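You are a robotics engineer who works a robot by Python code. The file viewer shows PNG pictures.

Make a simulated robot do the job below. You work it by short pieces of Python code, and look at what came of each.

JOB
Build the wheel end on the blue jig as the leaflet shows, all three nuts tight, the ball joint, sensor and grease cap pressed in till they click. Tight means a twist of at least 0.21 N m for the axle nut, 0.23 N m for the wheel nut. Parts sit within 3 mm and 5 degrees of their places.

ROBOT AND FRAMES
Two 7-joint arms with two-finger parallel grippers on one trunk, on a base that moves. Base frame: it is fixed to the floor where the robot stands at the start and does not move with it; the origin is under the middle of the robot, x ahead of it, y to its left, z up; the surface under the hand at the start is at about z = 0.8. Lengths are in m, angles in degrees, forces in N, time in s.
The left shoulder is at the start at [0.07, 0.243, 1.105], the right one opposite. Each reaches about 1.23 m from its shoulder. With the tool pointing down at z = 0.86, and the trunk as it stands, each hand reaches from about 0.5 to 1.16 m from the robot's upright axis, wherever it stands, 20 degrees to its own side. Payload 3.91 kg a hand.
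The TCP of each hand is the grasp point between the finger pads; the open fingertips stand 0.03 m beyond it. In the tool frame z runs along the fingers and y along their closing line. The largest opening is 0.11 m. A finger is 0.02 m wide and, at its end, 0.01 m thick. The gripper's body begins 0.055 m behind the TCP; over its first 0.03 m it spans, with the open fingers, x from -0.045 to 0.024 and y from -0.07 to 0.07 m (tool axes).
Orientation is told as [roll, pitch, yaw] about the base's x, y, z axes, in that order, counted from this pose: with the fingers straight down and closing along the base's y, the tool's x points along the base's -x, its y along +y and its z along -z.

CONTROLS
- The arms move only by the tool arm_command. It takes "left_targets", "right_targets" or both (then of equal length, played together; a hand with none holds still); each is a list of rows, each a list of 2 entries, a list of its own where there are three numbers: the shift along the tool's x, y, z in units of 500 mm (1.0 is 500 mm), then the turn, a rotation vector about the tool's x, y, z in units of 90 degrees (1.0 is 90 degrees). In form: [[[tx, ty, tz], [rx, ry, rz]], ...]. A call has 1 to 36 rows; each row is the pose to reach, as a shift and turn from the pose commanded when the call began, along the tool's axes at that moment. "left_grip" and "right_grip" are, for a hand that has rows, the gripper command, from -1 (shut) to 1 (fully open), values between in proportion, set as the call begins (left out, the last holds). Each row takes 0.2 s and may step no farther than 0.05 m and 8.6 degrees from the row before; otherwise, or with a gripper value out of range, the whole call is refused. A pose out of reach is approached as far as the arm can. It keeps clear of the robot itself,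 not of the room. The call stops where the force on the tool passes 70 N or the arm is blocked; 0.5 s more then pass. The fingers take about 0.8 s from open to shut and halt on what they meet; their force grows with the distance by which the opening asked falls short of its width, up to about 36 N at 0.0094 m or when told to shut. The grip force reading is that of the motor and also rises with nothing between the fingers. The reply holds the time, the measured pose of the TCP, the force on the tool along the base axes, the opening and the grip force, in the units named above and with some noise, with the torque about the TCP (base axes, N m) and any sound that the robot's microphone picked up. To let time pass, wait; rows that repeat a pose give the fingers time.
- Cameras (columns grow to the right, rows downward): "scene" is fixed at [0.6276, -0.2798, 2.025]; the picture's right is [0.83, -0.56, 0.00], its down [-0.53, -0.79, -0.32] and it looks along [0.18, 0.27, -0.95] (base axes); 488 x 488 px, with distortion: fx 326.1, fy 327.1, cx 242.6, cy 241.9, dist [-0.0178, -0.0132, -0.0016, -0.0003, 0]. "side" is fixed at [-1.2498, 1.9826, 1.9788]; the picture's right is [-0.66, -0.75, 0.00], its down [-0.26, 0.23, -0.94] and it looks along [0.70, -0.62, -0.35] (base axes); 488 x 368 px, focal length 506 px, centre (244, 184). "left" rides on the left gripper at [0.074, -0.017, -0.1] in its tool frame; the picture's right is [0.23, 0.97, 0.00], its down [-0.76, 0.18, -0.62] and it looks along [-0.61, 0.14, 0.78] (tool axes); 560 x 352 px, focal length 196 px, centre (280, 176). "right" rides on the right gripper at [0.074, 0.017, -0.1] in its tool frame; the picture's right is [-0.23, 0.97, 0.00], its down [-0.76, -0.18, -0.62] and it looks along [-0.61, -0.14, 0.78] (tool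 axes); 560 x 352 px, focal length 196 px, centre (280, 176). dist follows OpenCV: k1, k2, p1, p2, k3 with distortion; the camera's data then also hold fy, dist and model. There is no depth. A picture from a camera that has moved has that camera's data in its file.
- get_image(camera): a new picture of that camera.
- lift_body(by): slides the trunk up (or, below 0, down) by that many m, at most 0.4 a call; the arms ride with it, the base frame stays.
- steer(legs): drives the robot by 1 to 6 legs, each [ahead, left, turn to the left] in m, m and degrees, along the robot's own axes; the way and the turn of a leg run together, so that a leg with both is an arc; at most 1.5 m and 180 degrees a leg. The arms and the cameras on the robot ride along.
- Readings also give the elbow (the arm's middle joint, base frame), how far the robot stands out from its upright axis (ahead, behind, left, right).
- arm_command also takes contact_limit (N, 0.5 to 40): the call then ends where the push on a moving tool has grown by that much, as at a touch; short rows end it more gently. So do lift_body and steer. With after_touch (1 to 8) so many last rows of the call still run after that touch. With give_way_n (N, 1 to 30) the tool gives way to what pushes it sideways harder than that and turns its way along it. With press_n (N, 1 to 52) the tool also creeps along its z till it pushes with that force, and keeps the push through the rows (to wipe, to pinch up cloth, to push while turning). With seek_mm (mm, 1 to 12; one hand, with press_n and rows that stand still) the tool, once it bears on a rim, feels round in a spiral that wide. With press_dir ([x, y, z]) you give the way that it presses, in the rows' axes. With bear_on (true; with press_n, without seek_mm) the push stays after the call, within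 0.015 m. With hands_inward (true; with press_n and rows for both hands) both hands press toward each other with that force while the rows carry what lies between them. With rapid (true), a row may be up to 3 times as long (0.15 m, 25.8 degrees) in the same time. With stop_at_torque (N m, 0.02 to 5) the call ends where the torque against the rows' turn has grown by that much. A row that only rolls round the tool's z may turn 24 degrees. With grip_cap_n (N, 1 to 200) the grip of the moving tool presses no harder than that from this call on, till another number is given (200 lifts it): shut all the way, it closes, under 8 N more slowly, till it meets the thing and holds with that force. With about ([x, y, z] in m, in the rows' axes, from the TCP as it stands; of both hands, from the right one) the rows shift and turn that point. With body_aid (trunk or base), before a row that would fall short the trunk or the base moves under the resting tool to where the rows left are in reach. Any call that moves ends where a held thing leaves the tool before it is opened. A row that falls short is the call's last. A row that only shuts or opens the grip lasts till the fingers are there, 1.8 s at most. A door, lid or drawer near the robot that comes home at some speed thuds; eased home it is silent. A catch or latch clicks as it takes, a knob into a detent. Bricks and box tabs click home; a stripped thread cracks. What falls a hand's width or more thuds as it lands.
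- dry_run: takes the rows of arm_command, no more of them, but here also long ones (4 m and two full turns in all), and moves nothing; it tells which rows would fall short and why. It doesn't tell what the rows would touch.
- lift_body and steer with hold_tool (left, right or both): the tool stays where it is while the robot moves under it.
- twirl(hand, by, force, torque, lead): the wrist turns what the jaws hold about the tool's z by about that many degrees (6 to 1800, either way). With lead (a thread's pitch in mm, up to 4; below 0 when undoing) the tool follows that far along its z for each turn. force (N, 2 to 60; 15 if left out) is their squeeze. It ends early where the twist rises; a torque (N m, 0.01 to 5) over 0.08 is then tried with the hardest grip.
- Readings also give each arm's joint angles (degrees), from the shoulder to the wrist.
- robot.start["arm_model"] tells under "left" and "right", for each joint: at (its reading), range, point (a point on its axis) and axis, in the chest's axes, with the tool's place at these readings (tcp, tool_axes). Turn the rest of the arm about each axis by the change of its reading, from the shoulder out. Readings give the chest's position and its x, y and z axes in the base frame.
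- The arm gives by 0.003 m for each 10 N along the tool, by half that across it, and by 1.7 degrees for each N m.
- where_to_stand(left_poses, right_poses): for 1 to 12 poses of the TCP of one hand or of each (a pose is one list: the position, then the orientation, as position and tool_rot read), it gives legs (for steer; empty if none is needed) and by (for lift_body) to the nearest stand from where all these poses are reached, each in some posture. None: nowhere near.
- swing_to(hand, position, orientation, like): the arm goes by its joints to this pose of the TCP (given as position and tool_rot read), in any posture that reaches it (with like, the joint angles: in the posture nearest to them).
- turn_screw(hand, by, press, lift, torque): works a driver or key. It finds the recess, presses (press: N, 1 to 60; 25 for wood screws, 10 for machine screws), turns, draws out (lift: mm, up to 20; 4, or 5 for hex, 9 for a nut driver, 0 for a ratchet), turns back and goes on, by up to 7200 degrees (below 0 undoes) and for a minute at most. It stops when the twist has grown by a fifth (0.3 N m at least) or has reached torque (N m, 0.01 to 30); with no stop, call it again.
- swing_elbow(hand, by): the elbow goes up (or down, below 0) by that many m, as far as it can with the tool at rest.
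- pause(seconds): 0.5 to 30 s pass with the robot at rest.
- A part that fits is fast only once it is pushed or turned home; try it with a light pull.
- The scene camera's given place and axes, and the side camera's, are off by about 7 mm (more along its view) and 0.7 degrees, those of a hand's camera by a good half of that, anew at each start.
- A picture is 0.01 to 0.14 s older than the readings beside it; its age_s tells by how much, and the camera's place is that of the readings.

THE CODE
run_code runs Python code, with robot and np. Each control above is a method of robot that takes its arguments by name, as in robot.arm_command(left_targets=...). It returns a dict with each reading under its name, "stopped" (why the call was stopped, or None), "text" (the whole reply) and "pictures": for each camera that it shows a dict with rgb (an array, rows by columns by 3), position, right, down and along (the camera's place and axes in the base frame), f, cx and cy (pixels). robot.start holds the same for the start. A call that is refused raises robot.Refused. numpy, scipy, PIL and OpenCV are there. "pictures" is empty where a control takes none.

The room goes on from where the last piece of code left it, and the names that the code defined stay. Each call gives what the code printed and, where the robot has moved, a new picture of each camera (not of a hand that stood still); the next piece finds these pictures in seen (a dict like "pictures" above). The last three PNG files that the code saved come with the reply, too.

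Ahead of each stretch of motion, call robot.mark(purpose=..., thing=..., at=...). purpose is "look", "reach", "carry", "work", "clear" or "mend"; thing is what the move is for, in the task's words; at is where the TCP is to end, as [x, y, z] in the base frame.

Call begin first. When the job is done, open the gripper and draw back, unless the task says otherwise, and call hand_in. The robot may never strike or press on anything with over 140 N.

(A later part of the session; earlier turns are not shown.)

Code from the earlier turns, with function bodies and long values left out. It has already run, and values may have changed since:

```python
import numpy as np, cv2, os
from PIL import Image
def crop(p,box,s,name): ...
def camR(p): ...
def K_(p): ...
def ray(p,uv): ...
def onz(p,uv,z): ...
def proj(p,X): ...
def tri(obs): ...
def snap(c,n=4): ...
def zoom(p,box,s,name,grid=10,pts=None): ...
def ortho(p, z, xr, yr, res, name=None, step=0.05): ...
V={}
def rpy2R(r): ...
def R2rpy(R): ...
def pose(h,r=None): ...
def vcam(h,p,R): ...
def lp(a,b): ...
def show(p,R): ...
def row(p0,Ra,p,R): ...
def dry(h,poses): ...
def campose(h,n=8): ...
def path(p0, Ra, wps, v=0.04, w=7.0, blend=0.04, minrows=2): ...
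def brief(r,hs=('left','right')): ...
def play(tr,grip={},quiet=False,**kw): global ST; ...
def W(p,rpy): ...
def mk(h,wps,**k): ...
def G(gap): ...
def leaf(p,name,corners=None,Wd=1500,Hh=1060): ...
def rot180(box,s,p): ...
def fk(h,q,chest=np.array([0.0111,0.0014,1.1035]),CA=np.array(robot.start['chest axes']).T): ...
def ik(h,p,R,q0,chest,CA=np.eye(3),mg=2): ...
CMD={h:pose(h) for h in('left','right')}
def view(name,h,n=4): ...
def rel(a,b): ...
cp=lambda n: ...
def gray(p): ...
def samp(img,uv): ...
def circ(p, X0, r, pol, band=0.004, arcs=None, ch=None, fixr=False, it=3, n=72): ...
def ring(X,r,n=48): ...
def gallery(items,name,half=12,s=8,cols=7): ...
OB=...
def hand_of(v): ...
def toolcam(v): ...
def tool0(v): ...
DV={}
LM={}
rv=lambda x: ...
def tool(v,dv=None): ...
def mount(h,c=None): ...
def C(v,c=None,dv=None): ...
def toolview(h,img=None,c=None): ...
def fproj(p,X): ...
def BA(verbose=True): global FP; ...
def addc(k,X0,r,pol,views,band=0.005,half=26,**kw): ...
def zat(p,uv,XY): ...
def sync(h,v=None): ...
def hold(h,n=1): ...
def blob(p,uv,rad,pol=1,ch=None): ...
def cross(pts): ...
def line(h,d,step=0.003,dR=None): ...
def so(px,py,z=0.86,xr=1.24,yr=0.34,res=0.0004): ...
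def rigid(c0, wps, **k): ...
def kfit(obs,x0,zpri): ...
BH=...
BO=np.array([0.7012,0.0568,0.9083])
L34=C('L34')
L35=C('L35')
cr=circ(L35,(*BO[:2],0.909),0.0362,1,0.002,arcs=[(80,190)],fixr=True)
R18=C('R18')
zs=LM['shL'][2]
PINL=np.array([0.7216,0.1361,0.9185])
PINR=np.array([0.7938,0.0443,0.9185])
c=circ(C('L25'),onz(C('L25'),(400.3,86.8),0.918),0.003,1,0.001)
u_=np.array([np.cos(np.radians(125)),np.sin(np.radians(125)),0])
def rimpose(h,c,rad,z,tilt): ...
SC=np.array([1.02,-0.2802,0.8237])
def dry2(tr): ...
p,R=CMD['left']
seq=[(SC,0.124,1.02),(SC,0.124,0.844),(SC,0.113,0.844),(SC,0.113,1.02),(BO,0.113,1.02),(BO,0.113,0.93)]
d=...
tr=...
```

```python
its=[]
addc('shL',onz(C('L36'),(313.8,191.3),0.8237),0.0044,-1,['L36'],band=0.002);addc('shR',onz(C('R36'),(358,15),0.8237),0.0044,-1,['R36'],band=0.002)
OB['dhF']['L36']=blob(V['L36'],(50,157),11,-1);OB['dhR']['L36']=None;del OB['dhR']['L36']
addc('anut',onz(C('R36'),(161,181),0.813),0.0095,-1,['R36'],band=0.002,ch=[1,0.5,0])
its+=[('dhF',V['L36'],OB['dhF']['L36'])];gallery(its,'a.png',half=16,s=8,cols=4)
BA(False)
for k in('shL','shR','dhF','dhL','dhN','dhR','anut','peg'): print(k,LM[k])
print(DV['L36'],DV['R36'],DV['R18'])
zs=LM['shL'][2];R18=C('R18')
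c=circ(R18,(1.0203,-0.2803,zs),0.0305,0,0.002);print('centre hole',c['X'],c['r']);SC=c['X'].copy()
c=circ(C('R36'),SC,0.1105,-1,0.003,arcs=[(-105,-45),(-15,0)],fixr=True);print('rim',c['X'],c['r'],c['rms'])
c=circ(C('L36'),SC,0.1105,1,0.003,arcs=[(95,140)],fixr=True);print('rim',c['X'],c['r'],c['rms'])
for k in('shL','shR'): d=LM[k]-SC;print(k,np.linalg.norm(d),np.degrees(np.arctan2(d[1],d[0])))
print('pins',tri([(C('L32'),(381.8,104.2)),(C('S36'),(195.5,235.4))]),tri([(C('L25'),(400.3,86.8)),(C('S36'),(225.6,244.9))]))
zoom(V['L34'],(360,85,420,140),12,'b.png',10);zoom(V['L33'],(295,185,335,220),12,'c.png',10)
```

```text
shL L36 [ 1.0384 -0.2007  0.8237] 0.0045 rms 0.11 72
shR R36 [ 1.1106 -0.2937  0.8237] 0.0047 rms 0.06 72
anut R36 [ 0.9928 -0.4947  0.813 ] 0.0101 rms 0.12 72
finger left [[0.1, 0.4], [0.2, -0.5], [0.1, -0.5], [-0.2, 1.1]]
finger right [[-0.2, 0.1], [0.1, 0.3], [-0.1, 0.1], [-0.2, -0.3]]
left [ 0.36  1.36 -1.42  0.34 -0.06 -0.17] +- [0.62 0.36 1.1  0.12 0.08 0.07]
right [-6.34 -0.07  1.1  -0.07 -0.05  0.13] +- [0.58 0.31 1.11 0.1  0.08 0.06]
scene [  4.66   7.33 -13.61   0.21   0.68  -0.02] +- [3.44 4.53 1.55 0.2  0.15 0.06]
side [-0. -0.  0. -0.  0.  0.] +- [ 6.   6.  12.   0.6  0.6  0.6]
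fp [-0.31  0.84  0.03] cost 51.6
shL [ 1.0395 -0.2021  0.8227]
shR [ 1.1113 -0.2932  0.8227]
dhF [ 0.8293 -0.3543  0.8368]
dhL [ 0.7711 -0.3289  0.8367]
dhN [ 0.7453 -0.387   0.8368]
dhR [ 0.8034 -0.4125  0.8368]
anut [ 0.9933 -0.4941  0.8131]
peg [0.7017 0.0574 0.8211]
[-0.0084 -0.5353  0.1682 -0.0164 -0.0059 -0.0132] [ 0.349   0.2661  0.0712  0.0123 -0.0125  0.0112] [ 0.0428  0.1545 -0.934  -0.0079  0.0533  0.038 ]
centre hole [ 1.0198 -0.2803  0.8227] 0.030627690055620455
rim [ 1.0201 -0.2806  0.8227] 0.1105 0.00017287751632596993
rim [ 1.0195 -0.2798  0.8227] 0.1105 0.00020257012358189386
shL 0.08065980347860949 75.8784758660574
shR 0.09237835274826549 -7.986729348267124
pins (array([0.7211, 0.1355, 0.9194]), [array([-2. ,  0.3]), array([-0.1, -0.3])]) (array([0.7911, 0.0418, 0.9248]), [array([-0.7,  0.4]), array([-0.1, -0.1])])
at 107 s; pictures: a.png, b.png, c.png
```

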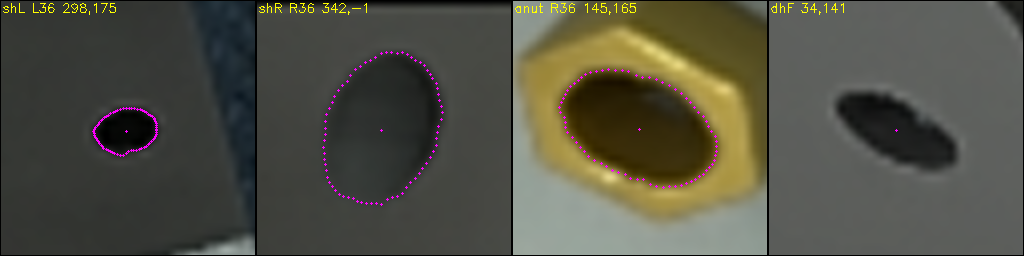

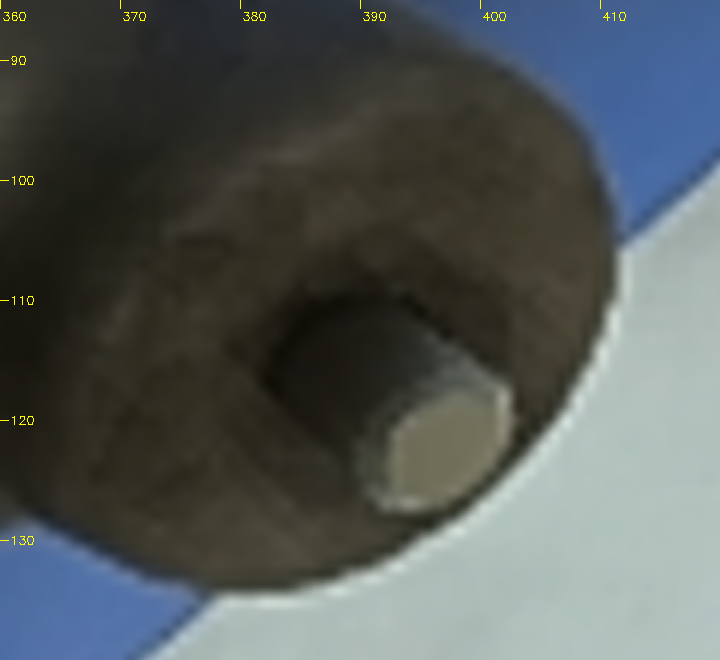

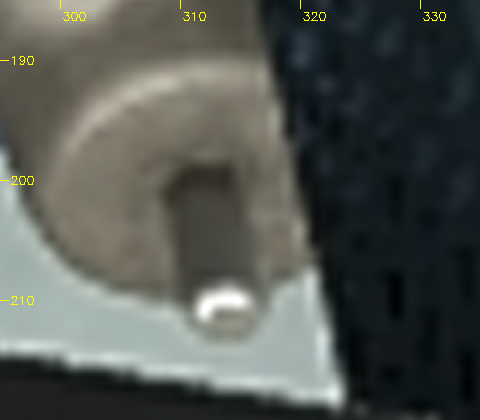

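```python
for v,uv in(('L25',(400.3,86.8)),('L33',(313.8,211.0))): print('pinR',v,[onz(C(v),uv,z) for z in(0.9185,0.9205)])
print(tri([(C('L25'),(400.3,86.8)),(C('L33'),(313.8,211.0))]))
for v,uv in(('L32',(381.8,104.2)),('L34',(397.3,122.5))): print('pinL',v,[onz(C(v),uv,z) for z in(0.9185,0.9205)])
sync('left','L36');sync('right','R36')
tr={}
for h in('left','right'):
    a=mk(h,[rimpose(h,SC,0.123,0.844,3)],v=0.015)
    tr[h]=a+[rimpose(h,SC,rr,0.844,3) for rr in(0.120,0.1175,0.1155,0.1138,0.1125,0.1125,0.1125)]
print([len(t) for t in tr.values()])
r=play(tr,grip={'left':G(0.072),'right':G(0.072)})
view('L37','left');view('R37','right')
def sq(r):
    return [round(float(np.array(r.get(h+'_mean force',r[h+'_ft_force']))@u_),1) for h in('left','right')]
print('squeeze',sq(r),r.get('left_mean force'),r.get('right_mean force'))
zoom(C('L37'),(140,80,420,240),5,'a.png',20,pts=proj(C('L37'),np.vstack([ring(SC,0.1105,96),LM['shL']])))
zoom(C('R37'),(140,0,420,200),5,'b.png',20,pts=proj(C('R37'),np.vstack([ring(SC,0.1105,96),LM['shR']])))
```

```text
pinR L25 [array([0.7944, 0.0445, 0.9185]), array([0.7933, 0.0438, 0.9205])]
pinR L33 [array([0.7929, 0.0433, 0.9185]), array([0.7907, 0.0441, 0.9205])]
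(array([0.7934, 0.0438, 0.9189]), [array([-1. , -0.5]), array([0.6, 0.4])])
pinL L32 [array([0.7222, 0.1371, 0.9185]), array([0.721 , 0.1365, 0.9205])]
pinL L34 [array([0.7222, 0.1363, 0.9185]), array([0.7208, 0.1357, 0.9205])]
[11, 11]
t=109.9 stopped=None
 left p=[0.9514, -0.1876, 0.8444] rpy=[0.0, -2.7, -54.4] F=[-6.3, 7.6, 0.7] T=[0.19, 0.14, 0.25] gap=0.0719 gf=0.6
   q=[85.0, -5.9, -89.7, 72.9, 84.2, -86.2, 6.2] elbow=[0.6564, 0.239, 1.0558]
 right p=[1.0857, -0.3773, 0.8441] rpy=[-0.3, 2.4, -55.9] F=[4.8, -7.2, -0.2] T=[-0.17, -0.1, -0.36] gap=0.072 gf=0.2
   q=[81.9, 65.0, -84.6, 86.3, -91.3, 87.5, -84.7] elbow=[0.6722, -0.6671, 1.067]
 left joints allow a turn about the tool's z of: [170.0, -170.0] | right joints allow a turn about the tool's z of: [250.0, -80.0]
   meas-cmd left [-3.9  0.6  0.4] [0.24 0.17 0.6 ]
   meas-cmd right [ 1.3 -4.8  0.1] [-0.66 -0.09 -0.89]
L37 mount [  72.9  -16.2 -100.4] [-0.06  0.08 -0.1 ]
R37 mount [ 73.3  18.1 -99.4] [-0.05  0.23 -0.02]
squeeze [10.1, -8.9] [-6.18, 7.99, 0.53] [4.89, -7.39, 0.04]
at 110 s; pictures: scene, right, left, side, a.png, b.png
```

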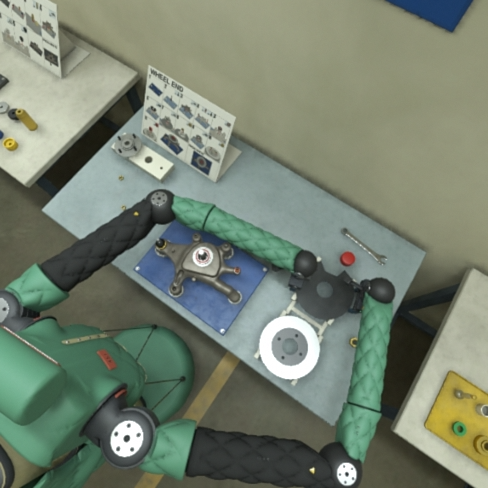

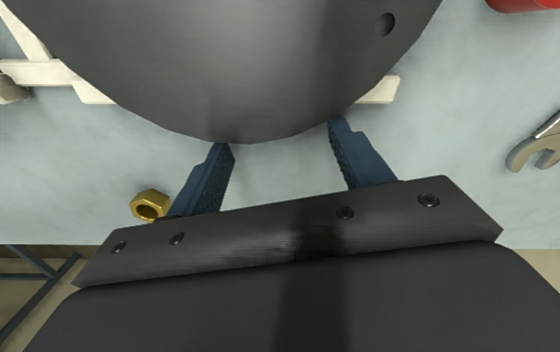

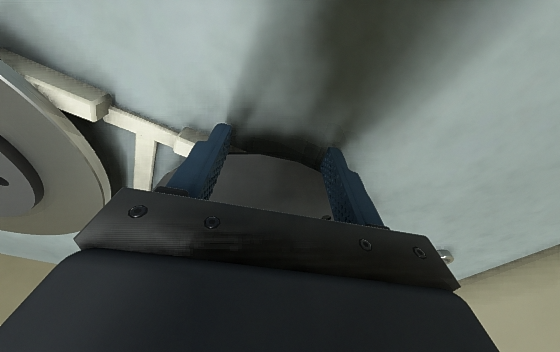

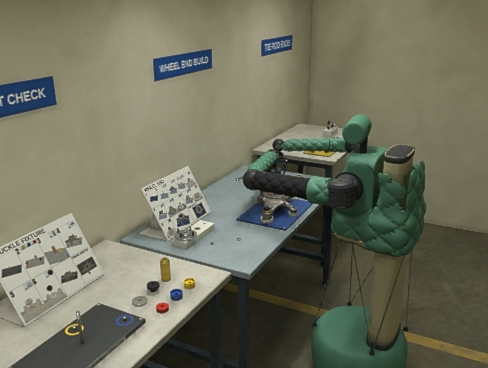

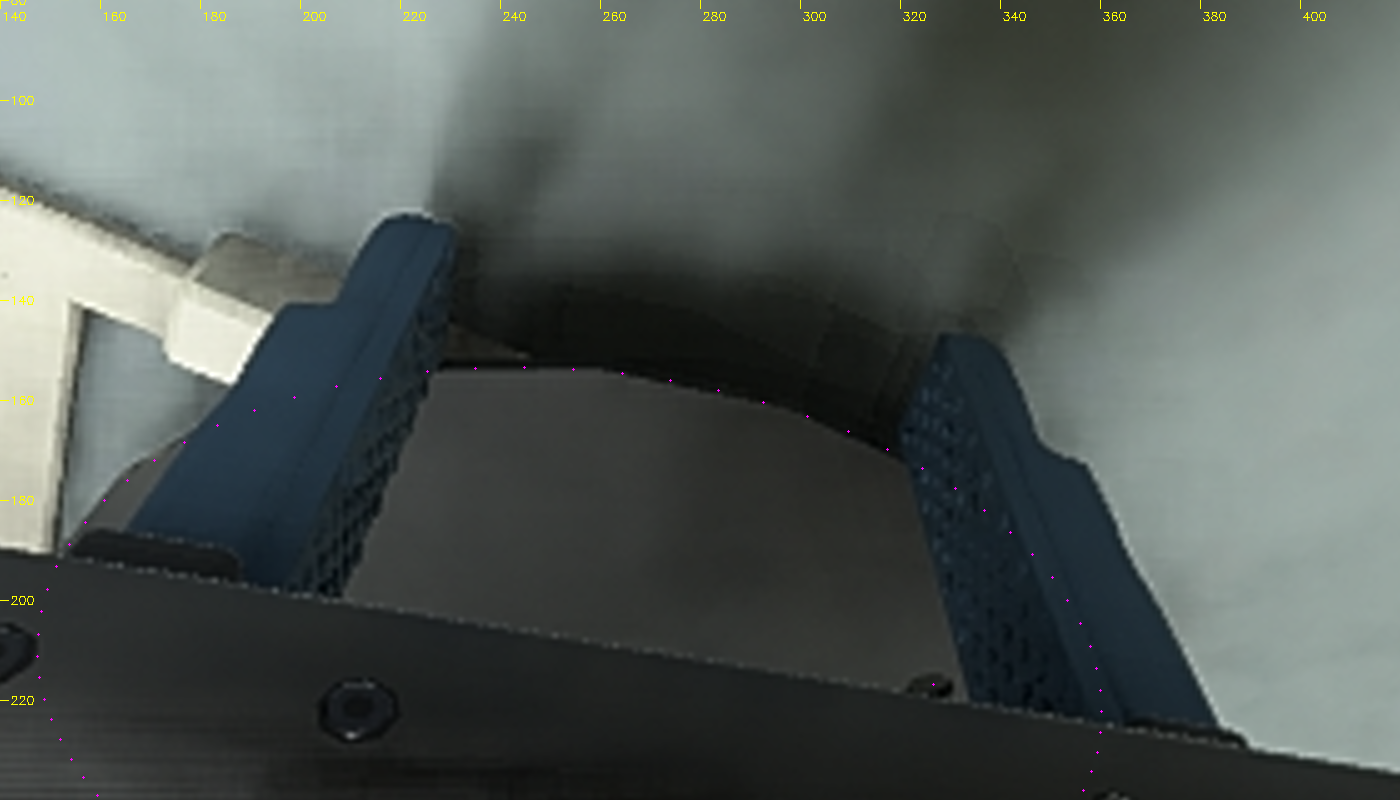

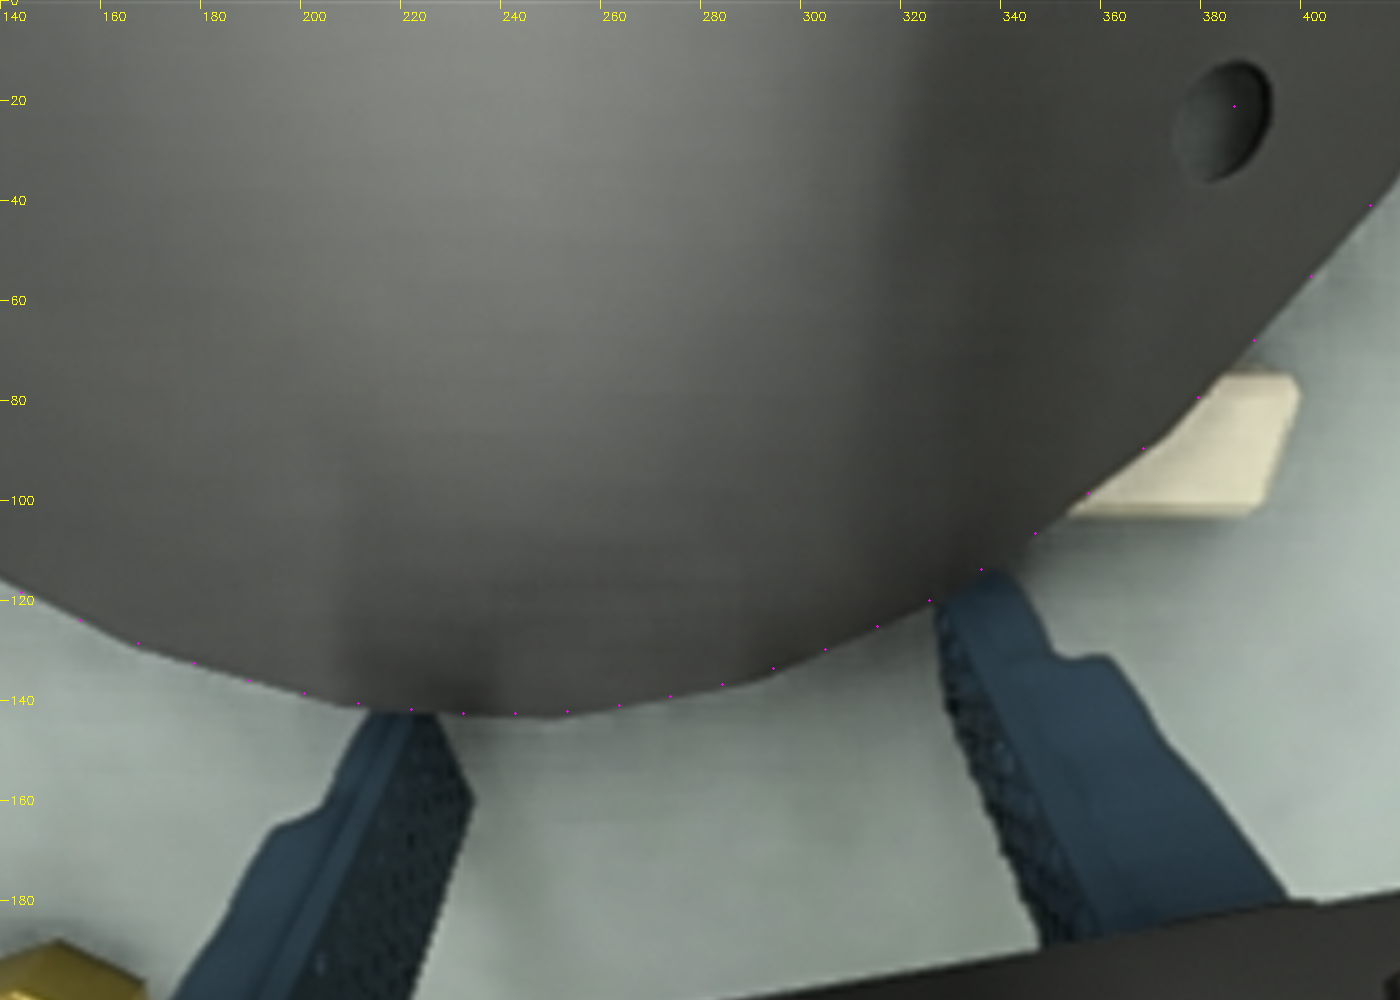

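```python
tr={'left':line('left',-0.003*u_,0.001,dR=(0,0,1.4)),'right':line('right',0.003*u_,0.001,dR=(0,0,-1.2))}
tr={h:t+[t[-1]]*2 for h,t in tr.items()}
r=play(tr);print('squeeze',sq(r))
```

```text
t=111.1 stopped=None
 left p=[0.9537, -0.1867, 0.8439] rpy=[0.2, -2.1, -54.1] F=[-12.0, 17.3, 2.2] T=[0.18, 0.5, -0.26] gap=0.0723 gf=0.8
   q=[85.0, -6.2, -89.8, 72.3, 84.2, -86.7, 6.1] elbow=[0.657, 0.2368, 1.0541]
 right p=[1.086, -0.3774, 0.8443] rpy=[-0.2, 2.0, -56.2] F=[11.8, -15.4, 1.2] T=[-0.39, -0.27, 0.18] gap=0.0721 gf=0.2
   q=[81.9, 65.0, -84.5, 86.4, -91.8, 87.4, -84.2] elbow=[0.671, -0.6716, 1.0676]
 left joints allow a turn about the tool's z of: [170.0, -170.0] | right joints allow a turn about the tool's z of: [250.0, -80.0]
   meas-cmd left [-3.3  3.9 -0.1] [ 0.84  0.37 -0.49]
   meas-cmd right [ 3.4 -7.4  0.3] [-0.94 -0.39  0.01]
squeeze [19.0, -19.3]
at 111 s; pictures: scene, side
```

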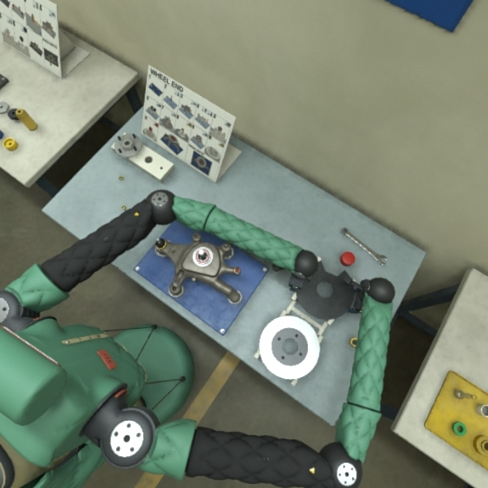

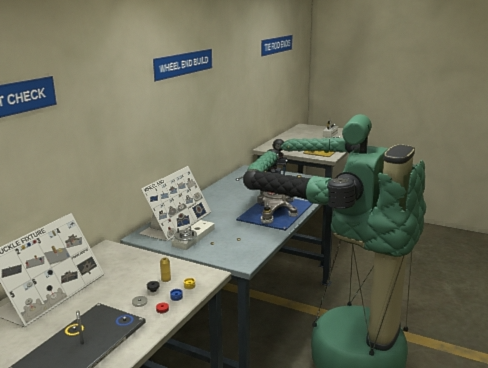

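```python
view('L38','left');view('R38','right')
robot.mark(purpose='carry',thing='dust shield',at=list(rimpose('left',BO,0.115,0.932,3)[0]))
tr={h:line(h,(0,0,0.03),0.006) for h in('left','right')};tr={h:t+[t[-1]] for h,t in tr.items()}
r=play(tr);print('squeeze',sq(r))
view('L39','left');view('R39','right')
def shield_in_hand(v):
    h=hand_of(v);p,R=tool(v);c_=C(v);z=p[2]-0.0215
    cen=p-(1 if h=='left' else -1)*0.1155*u_;cen[2]=z
    c=circ(c_,cen,0.1105,0,0.004,arcs=[(112,138)] if h=='left' else [(-115,-78),(-68,-42),(-25,-5)],fixr=True)
    out=[v,'centre',c['X'].round(4),R.T@(c['X']-p)]
    if h=='right':
        c2=circ(c_,onz(c_,(385,24),z),0.0047,-1,0.002);out+=['hole',c2['X'].round(4),c2['uv'].round(1),round(c2['r'],5)]
    print(*out)
for v in('L38','L39','R38','R39'): shield_in_hand(v)
```

```text
L38 mount [  73.7  -15.9 -101.2] [ 0.14 -0.02 -0.  ]
R38 mount [  73.6   17.1 -100.5] [-0.15  0.21 -0.04]
t=112.5 stopped=None
 left p=[0.953, -0.1867, 0.8732] rpy=[0.3, -1.9, -54.1] F=[-12.0, 18.0, -0.6] T=[0.51, 0.22, -0.32] gap=0.0723 gf=0.8
   q=[86.4, -6.2, -88.3, 72.7, 85.0, -88.6, 6.4] elbow=[0.6582, 0.2361, 1.0644]
 right p=[1.086, -0.3765, 0.8734] rpy=[0.1, 2.1, -56.1] F=[13.4, -17.3, -2.5] T=[-0.48, -0.33, 0.21] gap=0.0721 gf=0.7
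   q=[83.5, 65.2, -83.5, 86.8, -91.4, 89.7, -84.1] elbow=[0.671, -0.6713, 1.0753]
 left joints allow a turn about the tool's z of: [170.0, -180.0] | right joints allow a turn about the tool's z of: [250.0, -80.0]
   meas-cmd left [-4.   3.9 -0.8] [ 1.07  0.41 -0.49]
   meas-cmd right [ 3.4 -6.5 -0.6] [-0.69 -0.58  0.1 ]
squeeze [21.6, -21.9]
L39 mount [  71.2  -17.2 -101.6] [ 0.   -0.09 -0.  ]
R39 mount [  74.7   18.6 -100. ] [-0.03 -0.04  0.  ]
Traceback (most recent call last):
  File "code71", line 15, in <module>
    for v in('L38','L39','R38','R39'): shield_in_hand(v)
                                       ~~~~~~~~~~~~~~^^^
  File "code71", line 11, in shield_in_hand
    out=[v,'centre',c['X'].round(4),R.T@(c['X']-p)]
                    ~^^^^^
TypeError: 'NoneType' object is not subscriptable
at 113 s; pictures: scene, right, left, side
```

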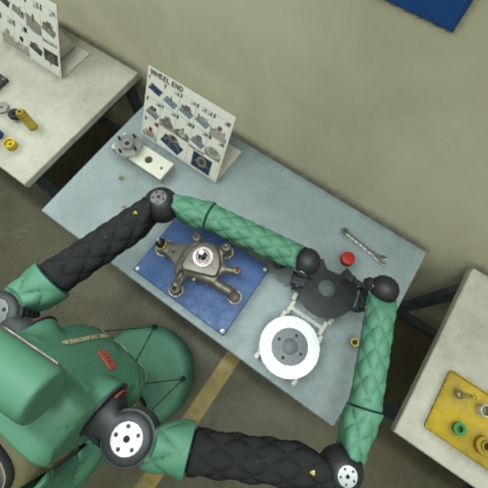

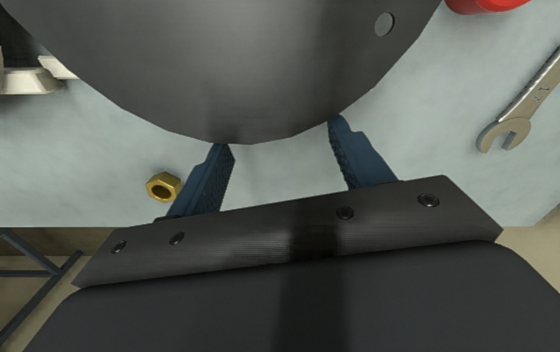

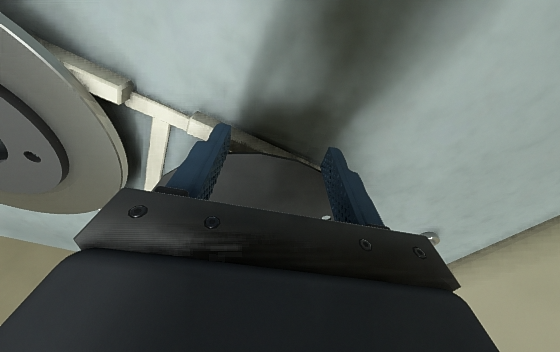

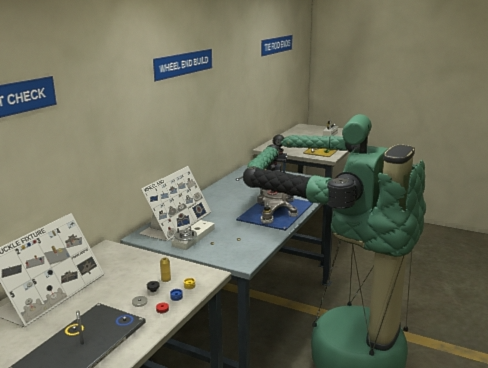

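```python
def shield_in_hand(v):
    h=hand_of(v);p,R=tool(v);c_=C(v);z=p[2]-0.0215
    cen=p-(1 if h=='left' else -1)*0.1155*u_;cen[2]=z
    c=circ(c_,cen,0.1105,0,0.004,arcs=[(112,138)] if h=='left' else [(-115,-78),(-68,-42),(-25,-5)],fixr=True,n=300)
    out=[v,'centre',c['X'].round(4),R.T@(c['X']-p),round(c['rms']*1000,2)]
    if h=='right':
        c2=circ(c_,onz(c_,(385,24),z),0.0047,0,0.0015);out+=['hole',c2['X'].round(4),c2['uv'].round(1),round(c2['r'],5)]
    print(*out)
for v in('L38','L39','R38','R39'): shield_in_hand(v)
BO=np.array([0.7010,0.0572,0.909])
c0=np.array([1.0198,-0.281,0.852]);Q=rv([0,0,0.2])
wps=[(np.array([0.99,-0.25,0.93]),np.eye(3)),(np.array([0.90,-0.153,0.992]),np.eye(3)),(np.array([BO[0],BO[1],0.992]),Q),(np.array([BO[0],BO[1],0.928]),Q)]
tr=rigid(c0,wps,v=0.019,blend=0.015);print(len(tr['left']))
d=dry2(tr);print(d)
if d.startswith('every') and len(tr['left'])<=36:
    r=play(tr);print('squeeze',sq(r))
    view('L40','left');view('R40','right');view('S40','scene',8)
    for v in('L40','R40'): shield_in_hand(v)
    zoom(V['S40'],(150,200,260,310),10,'a.png',10);zoom(V['R40'],(340,0,440,80),10,'b.png',10,pts=proj(C('R40'),ring(PINR,0.0035)))
```

```text
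L38 centre [ 1.0207 -0.2798  0.823 ] [-0.114  -0.0009  0.0257] 0.23
L39 centre [ 1.0227 -0.2783  0.8526] [-0.1131  0.0026  0.0253] 0.73
R38 centre [ 1.0205 -0.2814  0.823 ] [ 0.1152 -0.0008  0.0256] 0.24 hole [ 1.1113 -0.295   0.823 ] [384.2  24. ] 0.00463
R39 centre [ 1.021  -0.2797  0.852 ] [ 0.1153 -0.0006  0.0255] 0.25 hole [ 1.1113 -0.2936  0.852 ] [383.   24.2] 0.00434
32
every row is in reach
t=119.3 stopped=None
 left p=[0.6323, 0.1518, 0.95] rpy=[0.5, -1.7, -53.5] F=[-12.7, 20.5, -1.8] T=[0.57, 0.25, -0.11] gap=0.0723 gf=0.5
   q=[87.8, 41.9, -81.5, 131.4, 91.9, -94.9, 17.6] elbow=[0.4252, 0.6107, 1.0881]
 right p=[0.7691, -0.0346, 0.9509] rpy=[-0.3, 1.6, -55.4] F=[13.0, -21.9, -1.0] T=[-0.55, -0.27, 0.54] gap=0.0722 gf=2.1
   q=[89.5, 48.5, -83.7, 124.2, -86.3, 93.7, -30.3] elbow=[0.761, -0.5426, 1.1019]
 left joints allow a turn about the tool's z of: [180.0, -150.0] | right joints allow a turn about the tool's z of: [200.0, -140.0]
   meas-cmd left [-5.6  4.4 -0. ] [ 1.34  0.37 -0.08]
   meas-cmd right [ 4.9 -3.   0.9] [-1.33 -0.54  0.61]
squeeze [24.1, -25.4]
L40 mount [  73.1  -15.8 -100.7] [-0.01  0.04  0.02]
R40 mount [ 73.4  16.6 -98.6] [-0.02  0.23  0.04]
L40 centre [0.7031 0.0622 0.9288] [-0.1133  0.0027  0.0248] 0.48
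R40 centre [0.702  0.0598 0.9287] [ 0.1151 -0.001   0.0248] 0.25 hole [0.793  0.0476 0.9287] [384.4  24.4] 0.00469
at 119 s; pictures: scene, right, left, side, a.png, b.png
```

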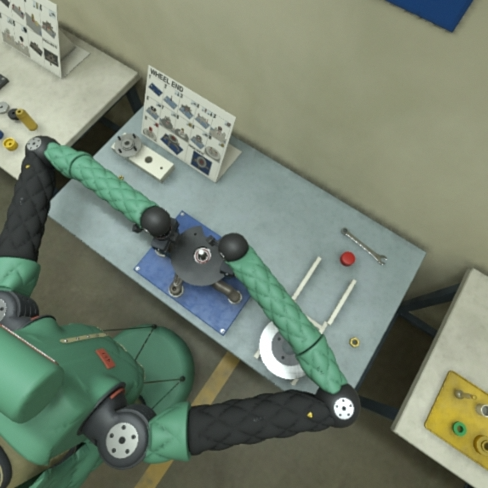

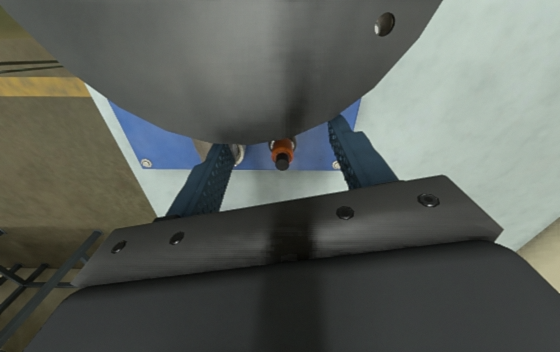

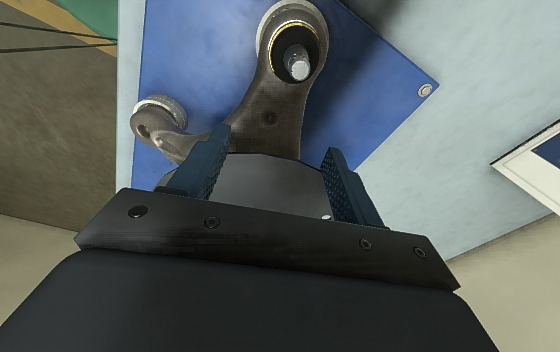

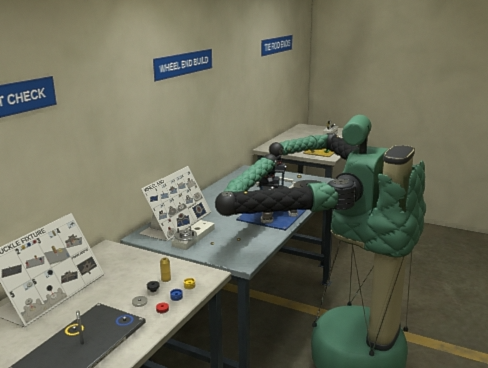

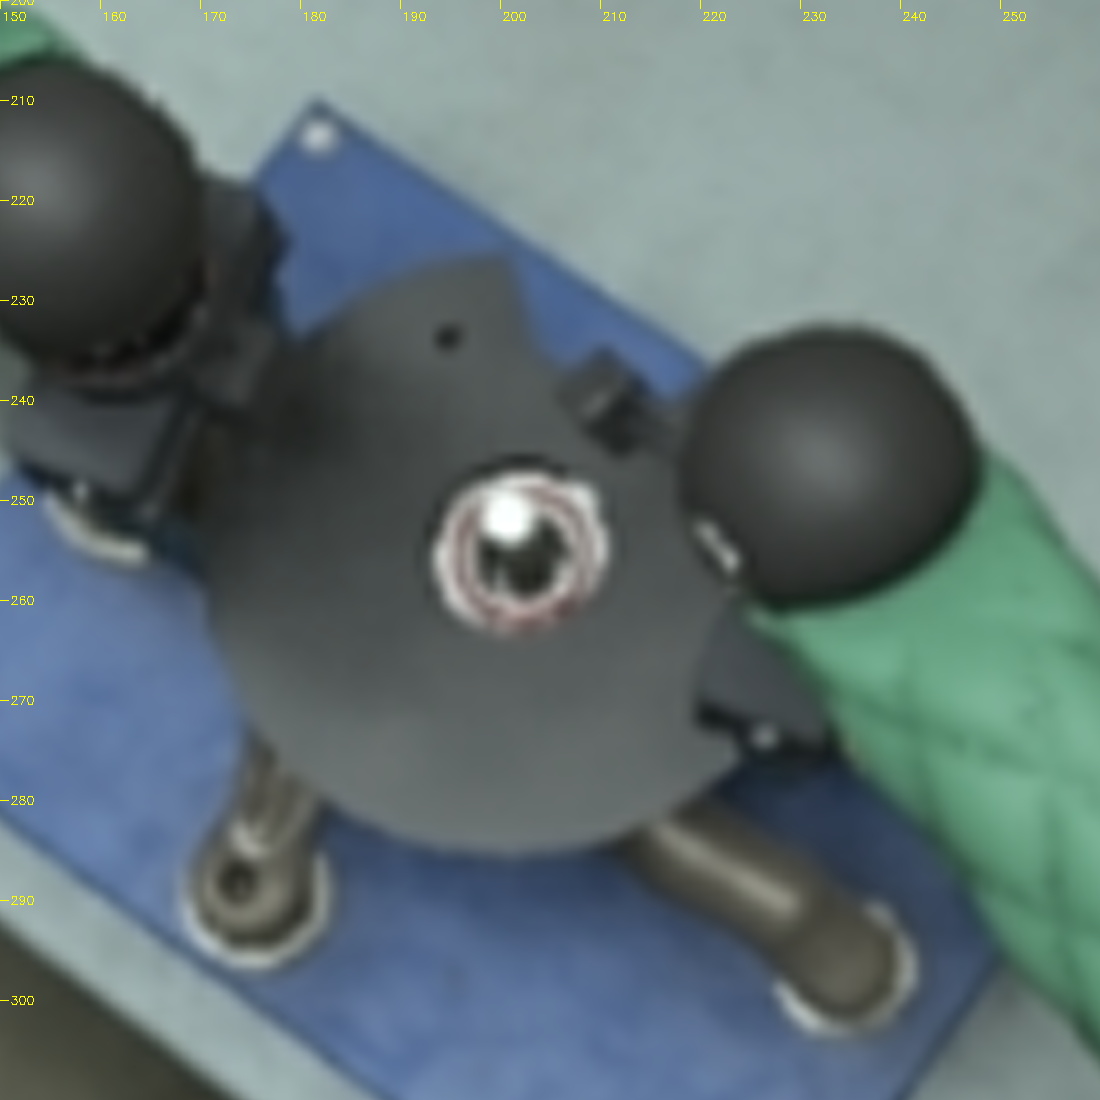

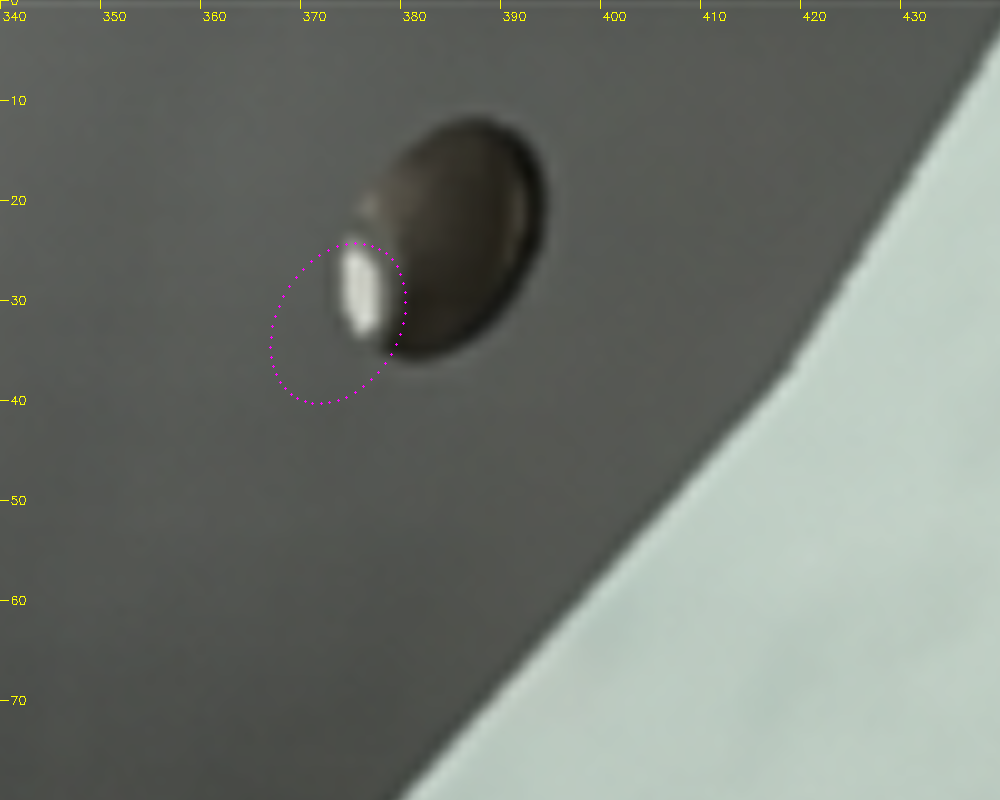

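```python
PINR=np.array([0.7933,0.0440,0.919]);PINL=np.array([0.7215,0.1361,0.919])
def shpose(n,zguess=None):
    L_,R_,S_=C('L'+n),C('R'+n),C('S'+n)
    zl=tool('L'+n)[0][2]-0.0215;zr_=tool('R'+n)[0][2]-0.0215;z=(zl+zr_)/2
    # camera checks on fixed jig marks
    u=proj(L_,LM['sFL'])[0];eL=onz(L_,blob(V['L'+n],u,10,1,[1,0,-0.7]),LM['sFL'][2])-LM['sFL']
    eR=[onz(R_,blob(V['R'+n],proj(R_,LM[k])[0],5,1,[1,0,-0.7]),LM[k][2])-LM[k] for k in('sNR','sFR')]
    hr=circ(R_,onz(R_,(384.4,24.4),zr_),0.0046,0,0.0012,arcs=[(-70,130)],fixr=True)['X']
    cen=tool('R'+n)[0]+0.1155*u_;cen[2]=z
    cc=circ(R_,cen,0.1105,0,0.004,arcs=[(-115,-78),(-68,-42),(-25,-5)],fixr=True,n=300)['X']
    cs_=circ(S_,cc,0.1105,-1,0.004,arcs=[(75,100),(160,172),(205,250)],fixr=True,n=200)
    hl=circ(L_,onz(L_,(326.5,217.5),zl),0.0046,0,0.002,arcs=[(50,200)],fixr=True)
    print('z',round(zl,4),round(zr_,4),'camerr',(eL*1000).round(1),[(e*1000).round(1) for e in eR])
    print('holeR',((hr-PINR)*1000).round(1),'holeL',None if hl is None else ((hl['X']-PINL)*1000).round(1),'centre R',((cc-BO)*1000).round(1),'centre S',((cs_['X']-BO)*1000).round(1))
    return hr,cc
hr,cc=shpose('40')
print('scene holeL',onz(C('S40'),blob(V['S40'],(194.8,233.7),3,-1),0.9287)-PINL)
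zoom(V['L40'],(305,200,345,230),20,'a.png',10,pts=proj(C('L40'),ring(PINL+[0,0.003,0.0097],0.0046)))
zoom(V['R40'],(130,130,360,180),6,'b.png',10,pts=proj(C('R40'),[LM['sNR'],LM['sFR'],(0.7775,-0.0512,0.9225)]))
```

```text
z 0.9288 0.9287 camerr [8.6 2.1 0. ] [array([-0.6,  0.1,  0. ]), array([-0.7, -1.1,  0. ])]
holeR [-0.2  3.7  9.7] holeL [-1.3  2.1  9.8] centre R [ 1.   2.6 19.7] centre S [-0.2  2.5 19.7]
scene holeL [-0.0002  0.0014  0.0097]
at 119 s; pictures: a.png, b.png
```

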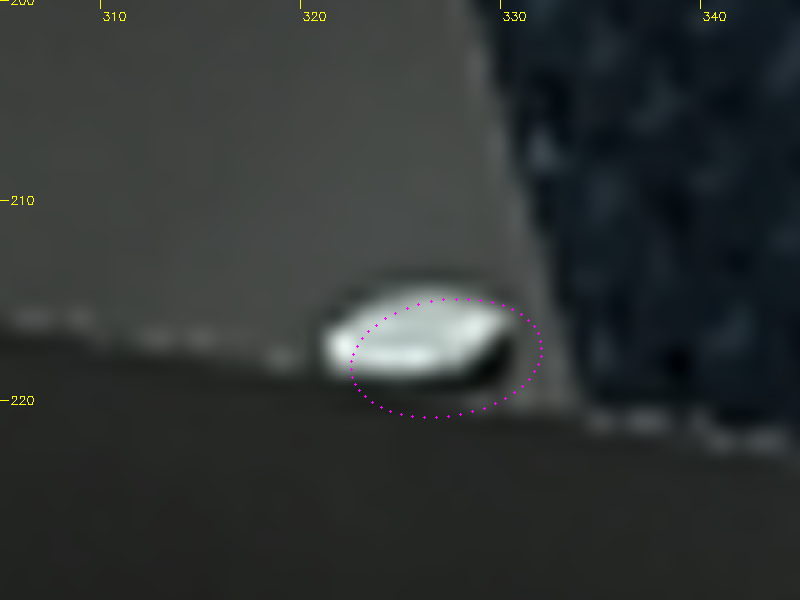

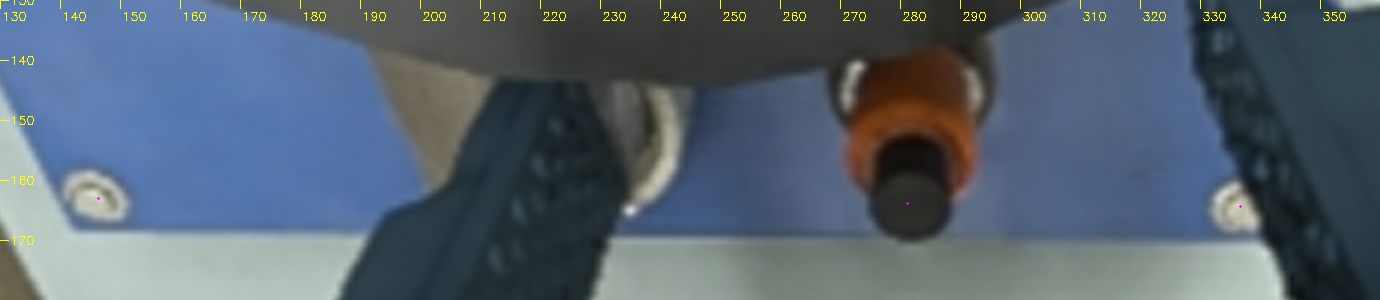

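```python
def nudge(c0,d,rot,n,extra=1,lat_n=None):
    d=np.array(d,float);rot=np.array(rot,float);lat_n=lat_n or n;T=[]
    for i in range(n):
        s=min(1,(i+1)/lat_n);T.append((c0+np.r_[d[:2]*s,d[2]*(i+1)/n],rv(rot*s)))
    T+=[T[-1]]*extra
    return {h:[(c+Q@(CMD[h][0]-c0),Q@CMD[h][1]) for c,Q in T] for h in('left','right')}
r=play(nudge(cc,(-0.0002,-0.0024,-0.006),(0,0,-0.8),4));print('squeeze',sq(r))
view('L41','left');view('R41','right');view('S41','scene',8)
hr,cc=shpose('41')
print('scene holeL',onz(C('S41'),blob(V['S41'],(195.3,235),3,-1),0.9227)-PINL)
a=zoom(V['R41'],(360,0,410,50),14,None,10,pts=proj(C('R41'),ring(PINR,0.0033)));b=zoom(V['L41'],(300,190,350,240),14,None,10,pts=proj(C('L41'),ring(PINL,0.0033,16)))
Image.fromarray(np.hstack([a,b])).save('a.png')
```

```text
t=120.8 stopped=None
 left p=[0.6332, 0.1497, 0.9429] rpy=[0.3, -1.7, -54.0] F=[-12.3, 19.3, -1.3] T=[0.49, 0.23, -0.05] gap=0.0723 gf=1.0
   q=[87.3, 41.7, -81.9, 131.3, 91.2, -94.6, 17.1] elbow=[0.4233, 0.6092, 1.0845]
 right p=[0.7667, -0.0394, 0.9434] rpy=[-0.3, 1.6, -56.1] F=[12.1, -19.5, -0.8] T=[-0.52, -0.31, 0.4] gap=0.0722 gf=1.5
   q=[89.0, 48.9, -83.9, 124.6, -86.9, 93.4, -29.8] elbow=[0.7594, -0.5418, 1.097]
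 left joints allow a turn about the tool's z of: [180.0, -150.0] | right joints allow a turn about the tool's z of: [200.0, -140.0]
   meas-cmd left [-5.7  3.9 -1.1] [1.23 0.52 0.21]
   meas-cmd right [ 4.  -4.5 -0.6] [-1.33 -0.52  0.71]
squeeze [22.9, -22.9]
L41 mount [  74.4  -16.8 -101.3] [-0.17  0.01  0.08]
R41 mount [  73.2   19.5 -100.5] [0.06 0.21 0.03]
z 0.922 0.9221 camerr [6.1 1.9 0. ] [array([-1.2, -0.5,  0. ]), array([-2.1, -4.7,  0. ])]
holeR [-0.3 -0.8  3.1] holeL [-1.4 -0.7  3. ] centre R [ 1.  -0.7 13.1] centre S [ 0.6 -0.6 13.1]
scene holeL [-0.0276 -0.0087  0.0037]
at 121 s; pictures: scene, right, left, side, a.png
```

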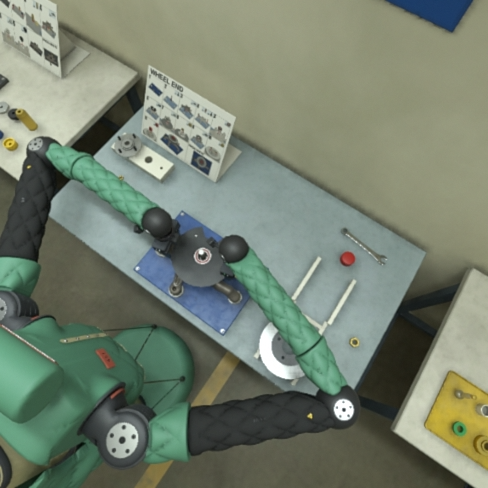

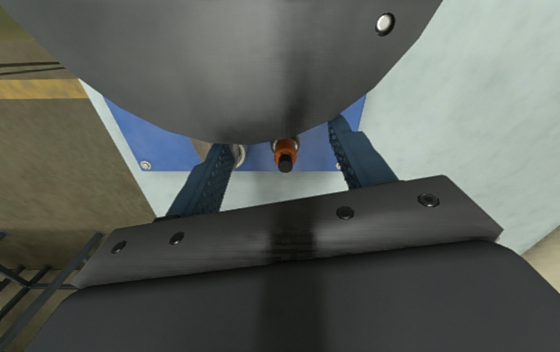

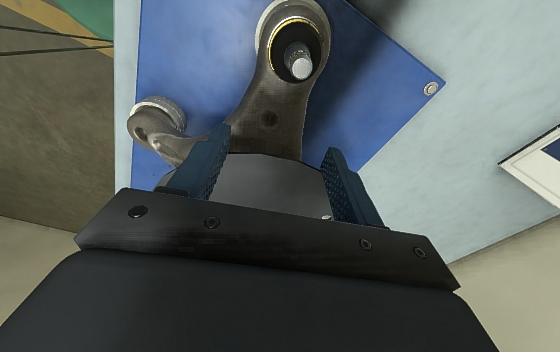

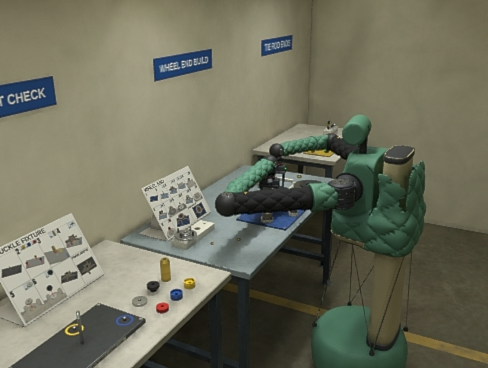

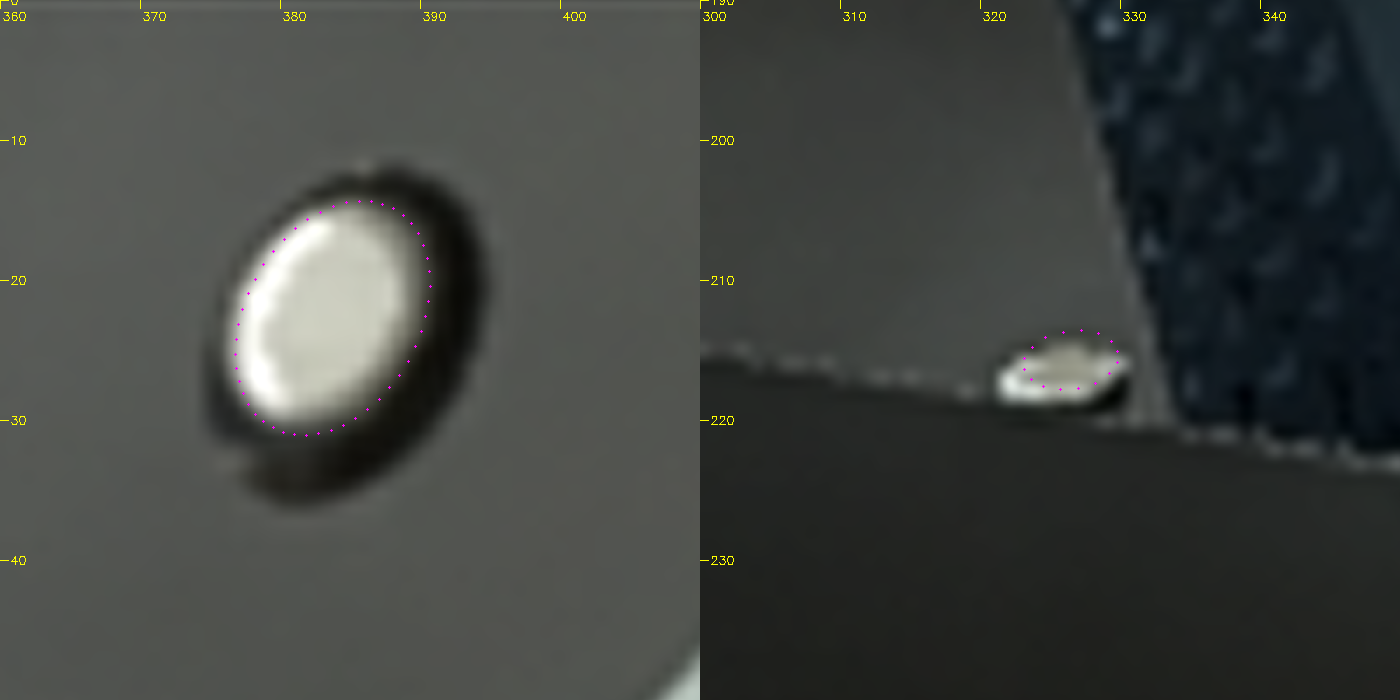

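```python
def vf(r): return [round(float(r.get(h+'_mean force',r[h+'_ft_force'])[2]),1) for h in('left','right')]
r=play(nudge(cc,(0.0001,0.0005,-0.007),(0,0,0),5,lat_n=1));print('squeeze',sq(r),'Fz',vf(r))
if sum(vf(r))<3:
    r=play(nudge(cc,(0,0,-0.0055),(0,0,0),3));print('squeeze',sq(r),'Fz',vf(r))
view('L42','left');view('R42','right');view('S42','scene',8)
print(tool('L42')[0][2]-0.0215,tool('R42')[0][2]-0.0215)
a=zoom(V['R42'],(360,0,410,50),14,None,10);b=zoom(V['L42'],(300,190,350,240),14,None,10)
Image.fromarray(np.hstack([a,b])).save('a.png');zoom(V['S42'],(160,215,240,295),12,'b.png',10)
```

```text
t=122.1 stopped=None
 left p=[0.633, 0.1507, 0.9367] rpy=[0.4, -1.7, -54.0] F=[-12.5, 19.2, -1.3] T=[0.47, 0.28, -0.17] gap=0.0725 gf=0.9
   q=[86.8, 41.7, -82.2, 131.5, 90.5, -94.3, 17.1] elbow=[0.4245, 0.6085, 1.0799]
 right p=[0.7668, -0.0397, 0.9371] rpy=[-0.3, 1.6, -56.1] F=[12.7, -18.6, -1.3] T=[-0.48, -0.31, 0.36] gap=0.0725 gf=1.8
   q=[88.6, 49.0, -84.1, 124.7, -87.4, 93.1, -29.8] elbow=[0.7564, -0.5432, 1.094]
 left joints allow a turn about the tool's z of: [180.0, -150.0] | right joints allow a turn about the tool's z of: [200.0, -140.0]
   meas-cmd left [-6.   4.4 -0.3] [1.29 0.44 0.22]
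   meas-cmd right [ 4.  -5.3  0.1] [-1.33 -0.52  0.71]
squeeze [22.9, -22.5] Fz [-1.3, -1.3]
t=123.0 stopped=None
 left p=[0.6342, 0.1503, 0.9343] rpy=[0.4, -1.9, -54.1] F=[-12.5, 20.8, 7.4] T=[0.38, 0.29, -0.05] gap=0.0725 gf=1.0
   q=[86.5, 41.8, -82.3, 131.3, 90.2, -94.1, 16.9] elbow=[0.4251, 0.6098, 1.0763]
 right p=[0.7676, -0.039, 0.9347] rpy=[-0.3, 1.7, -56.1] F=[12.2, -20.7, 4.4] T=[-0.52, -0.15, 0.38] gap=0.0725 gf=2.1
   q=[88.3, 48.9, -84.3, 124.5, -87.7, 92.9, -30.0] elbow=[0.7578, -0.5441, 1.0894]
 left joints allow a turn about the tool's z of: [180.0, -150.0] | right joints allow a turn about the tool's z of: [200.0, -140.0]
   meas-cmd left [-4.8  4.   2.8] [1.13 0.32 0.12]
   meas-cmd right [ 4.8 -4.6  3.2] [-1.25 -0.47  0.71]
squeeze [24.2, -24.0] Fz [7.4, 4.4]
L42 mount [  73.4  -18.2 -100. ] [-0.06 -0.01  0.01]
R42 mount [ 73.8  17.8 -99.3] [0.07 0.19 0.01]
0.9127773598592696 0.91288321913123
at 123 s; pictures: scene, right, left, side, a.png, b.png
```

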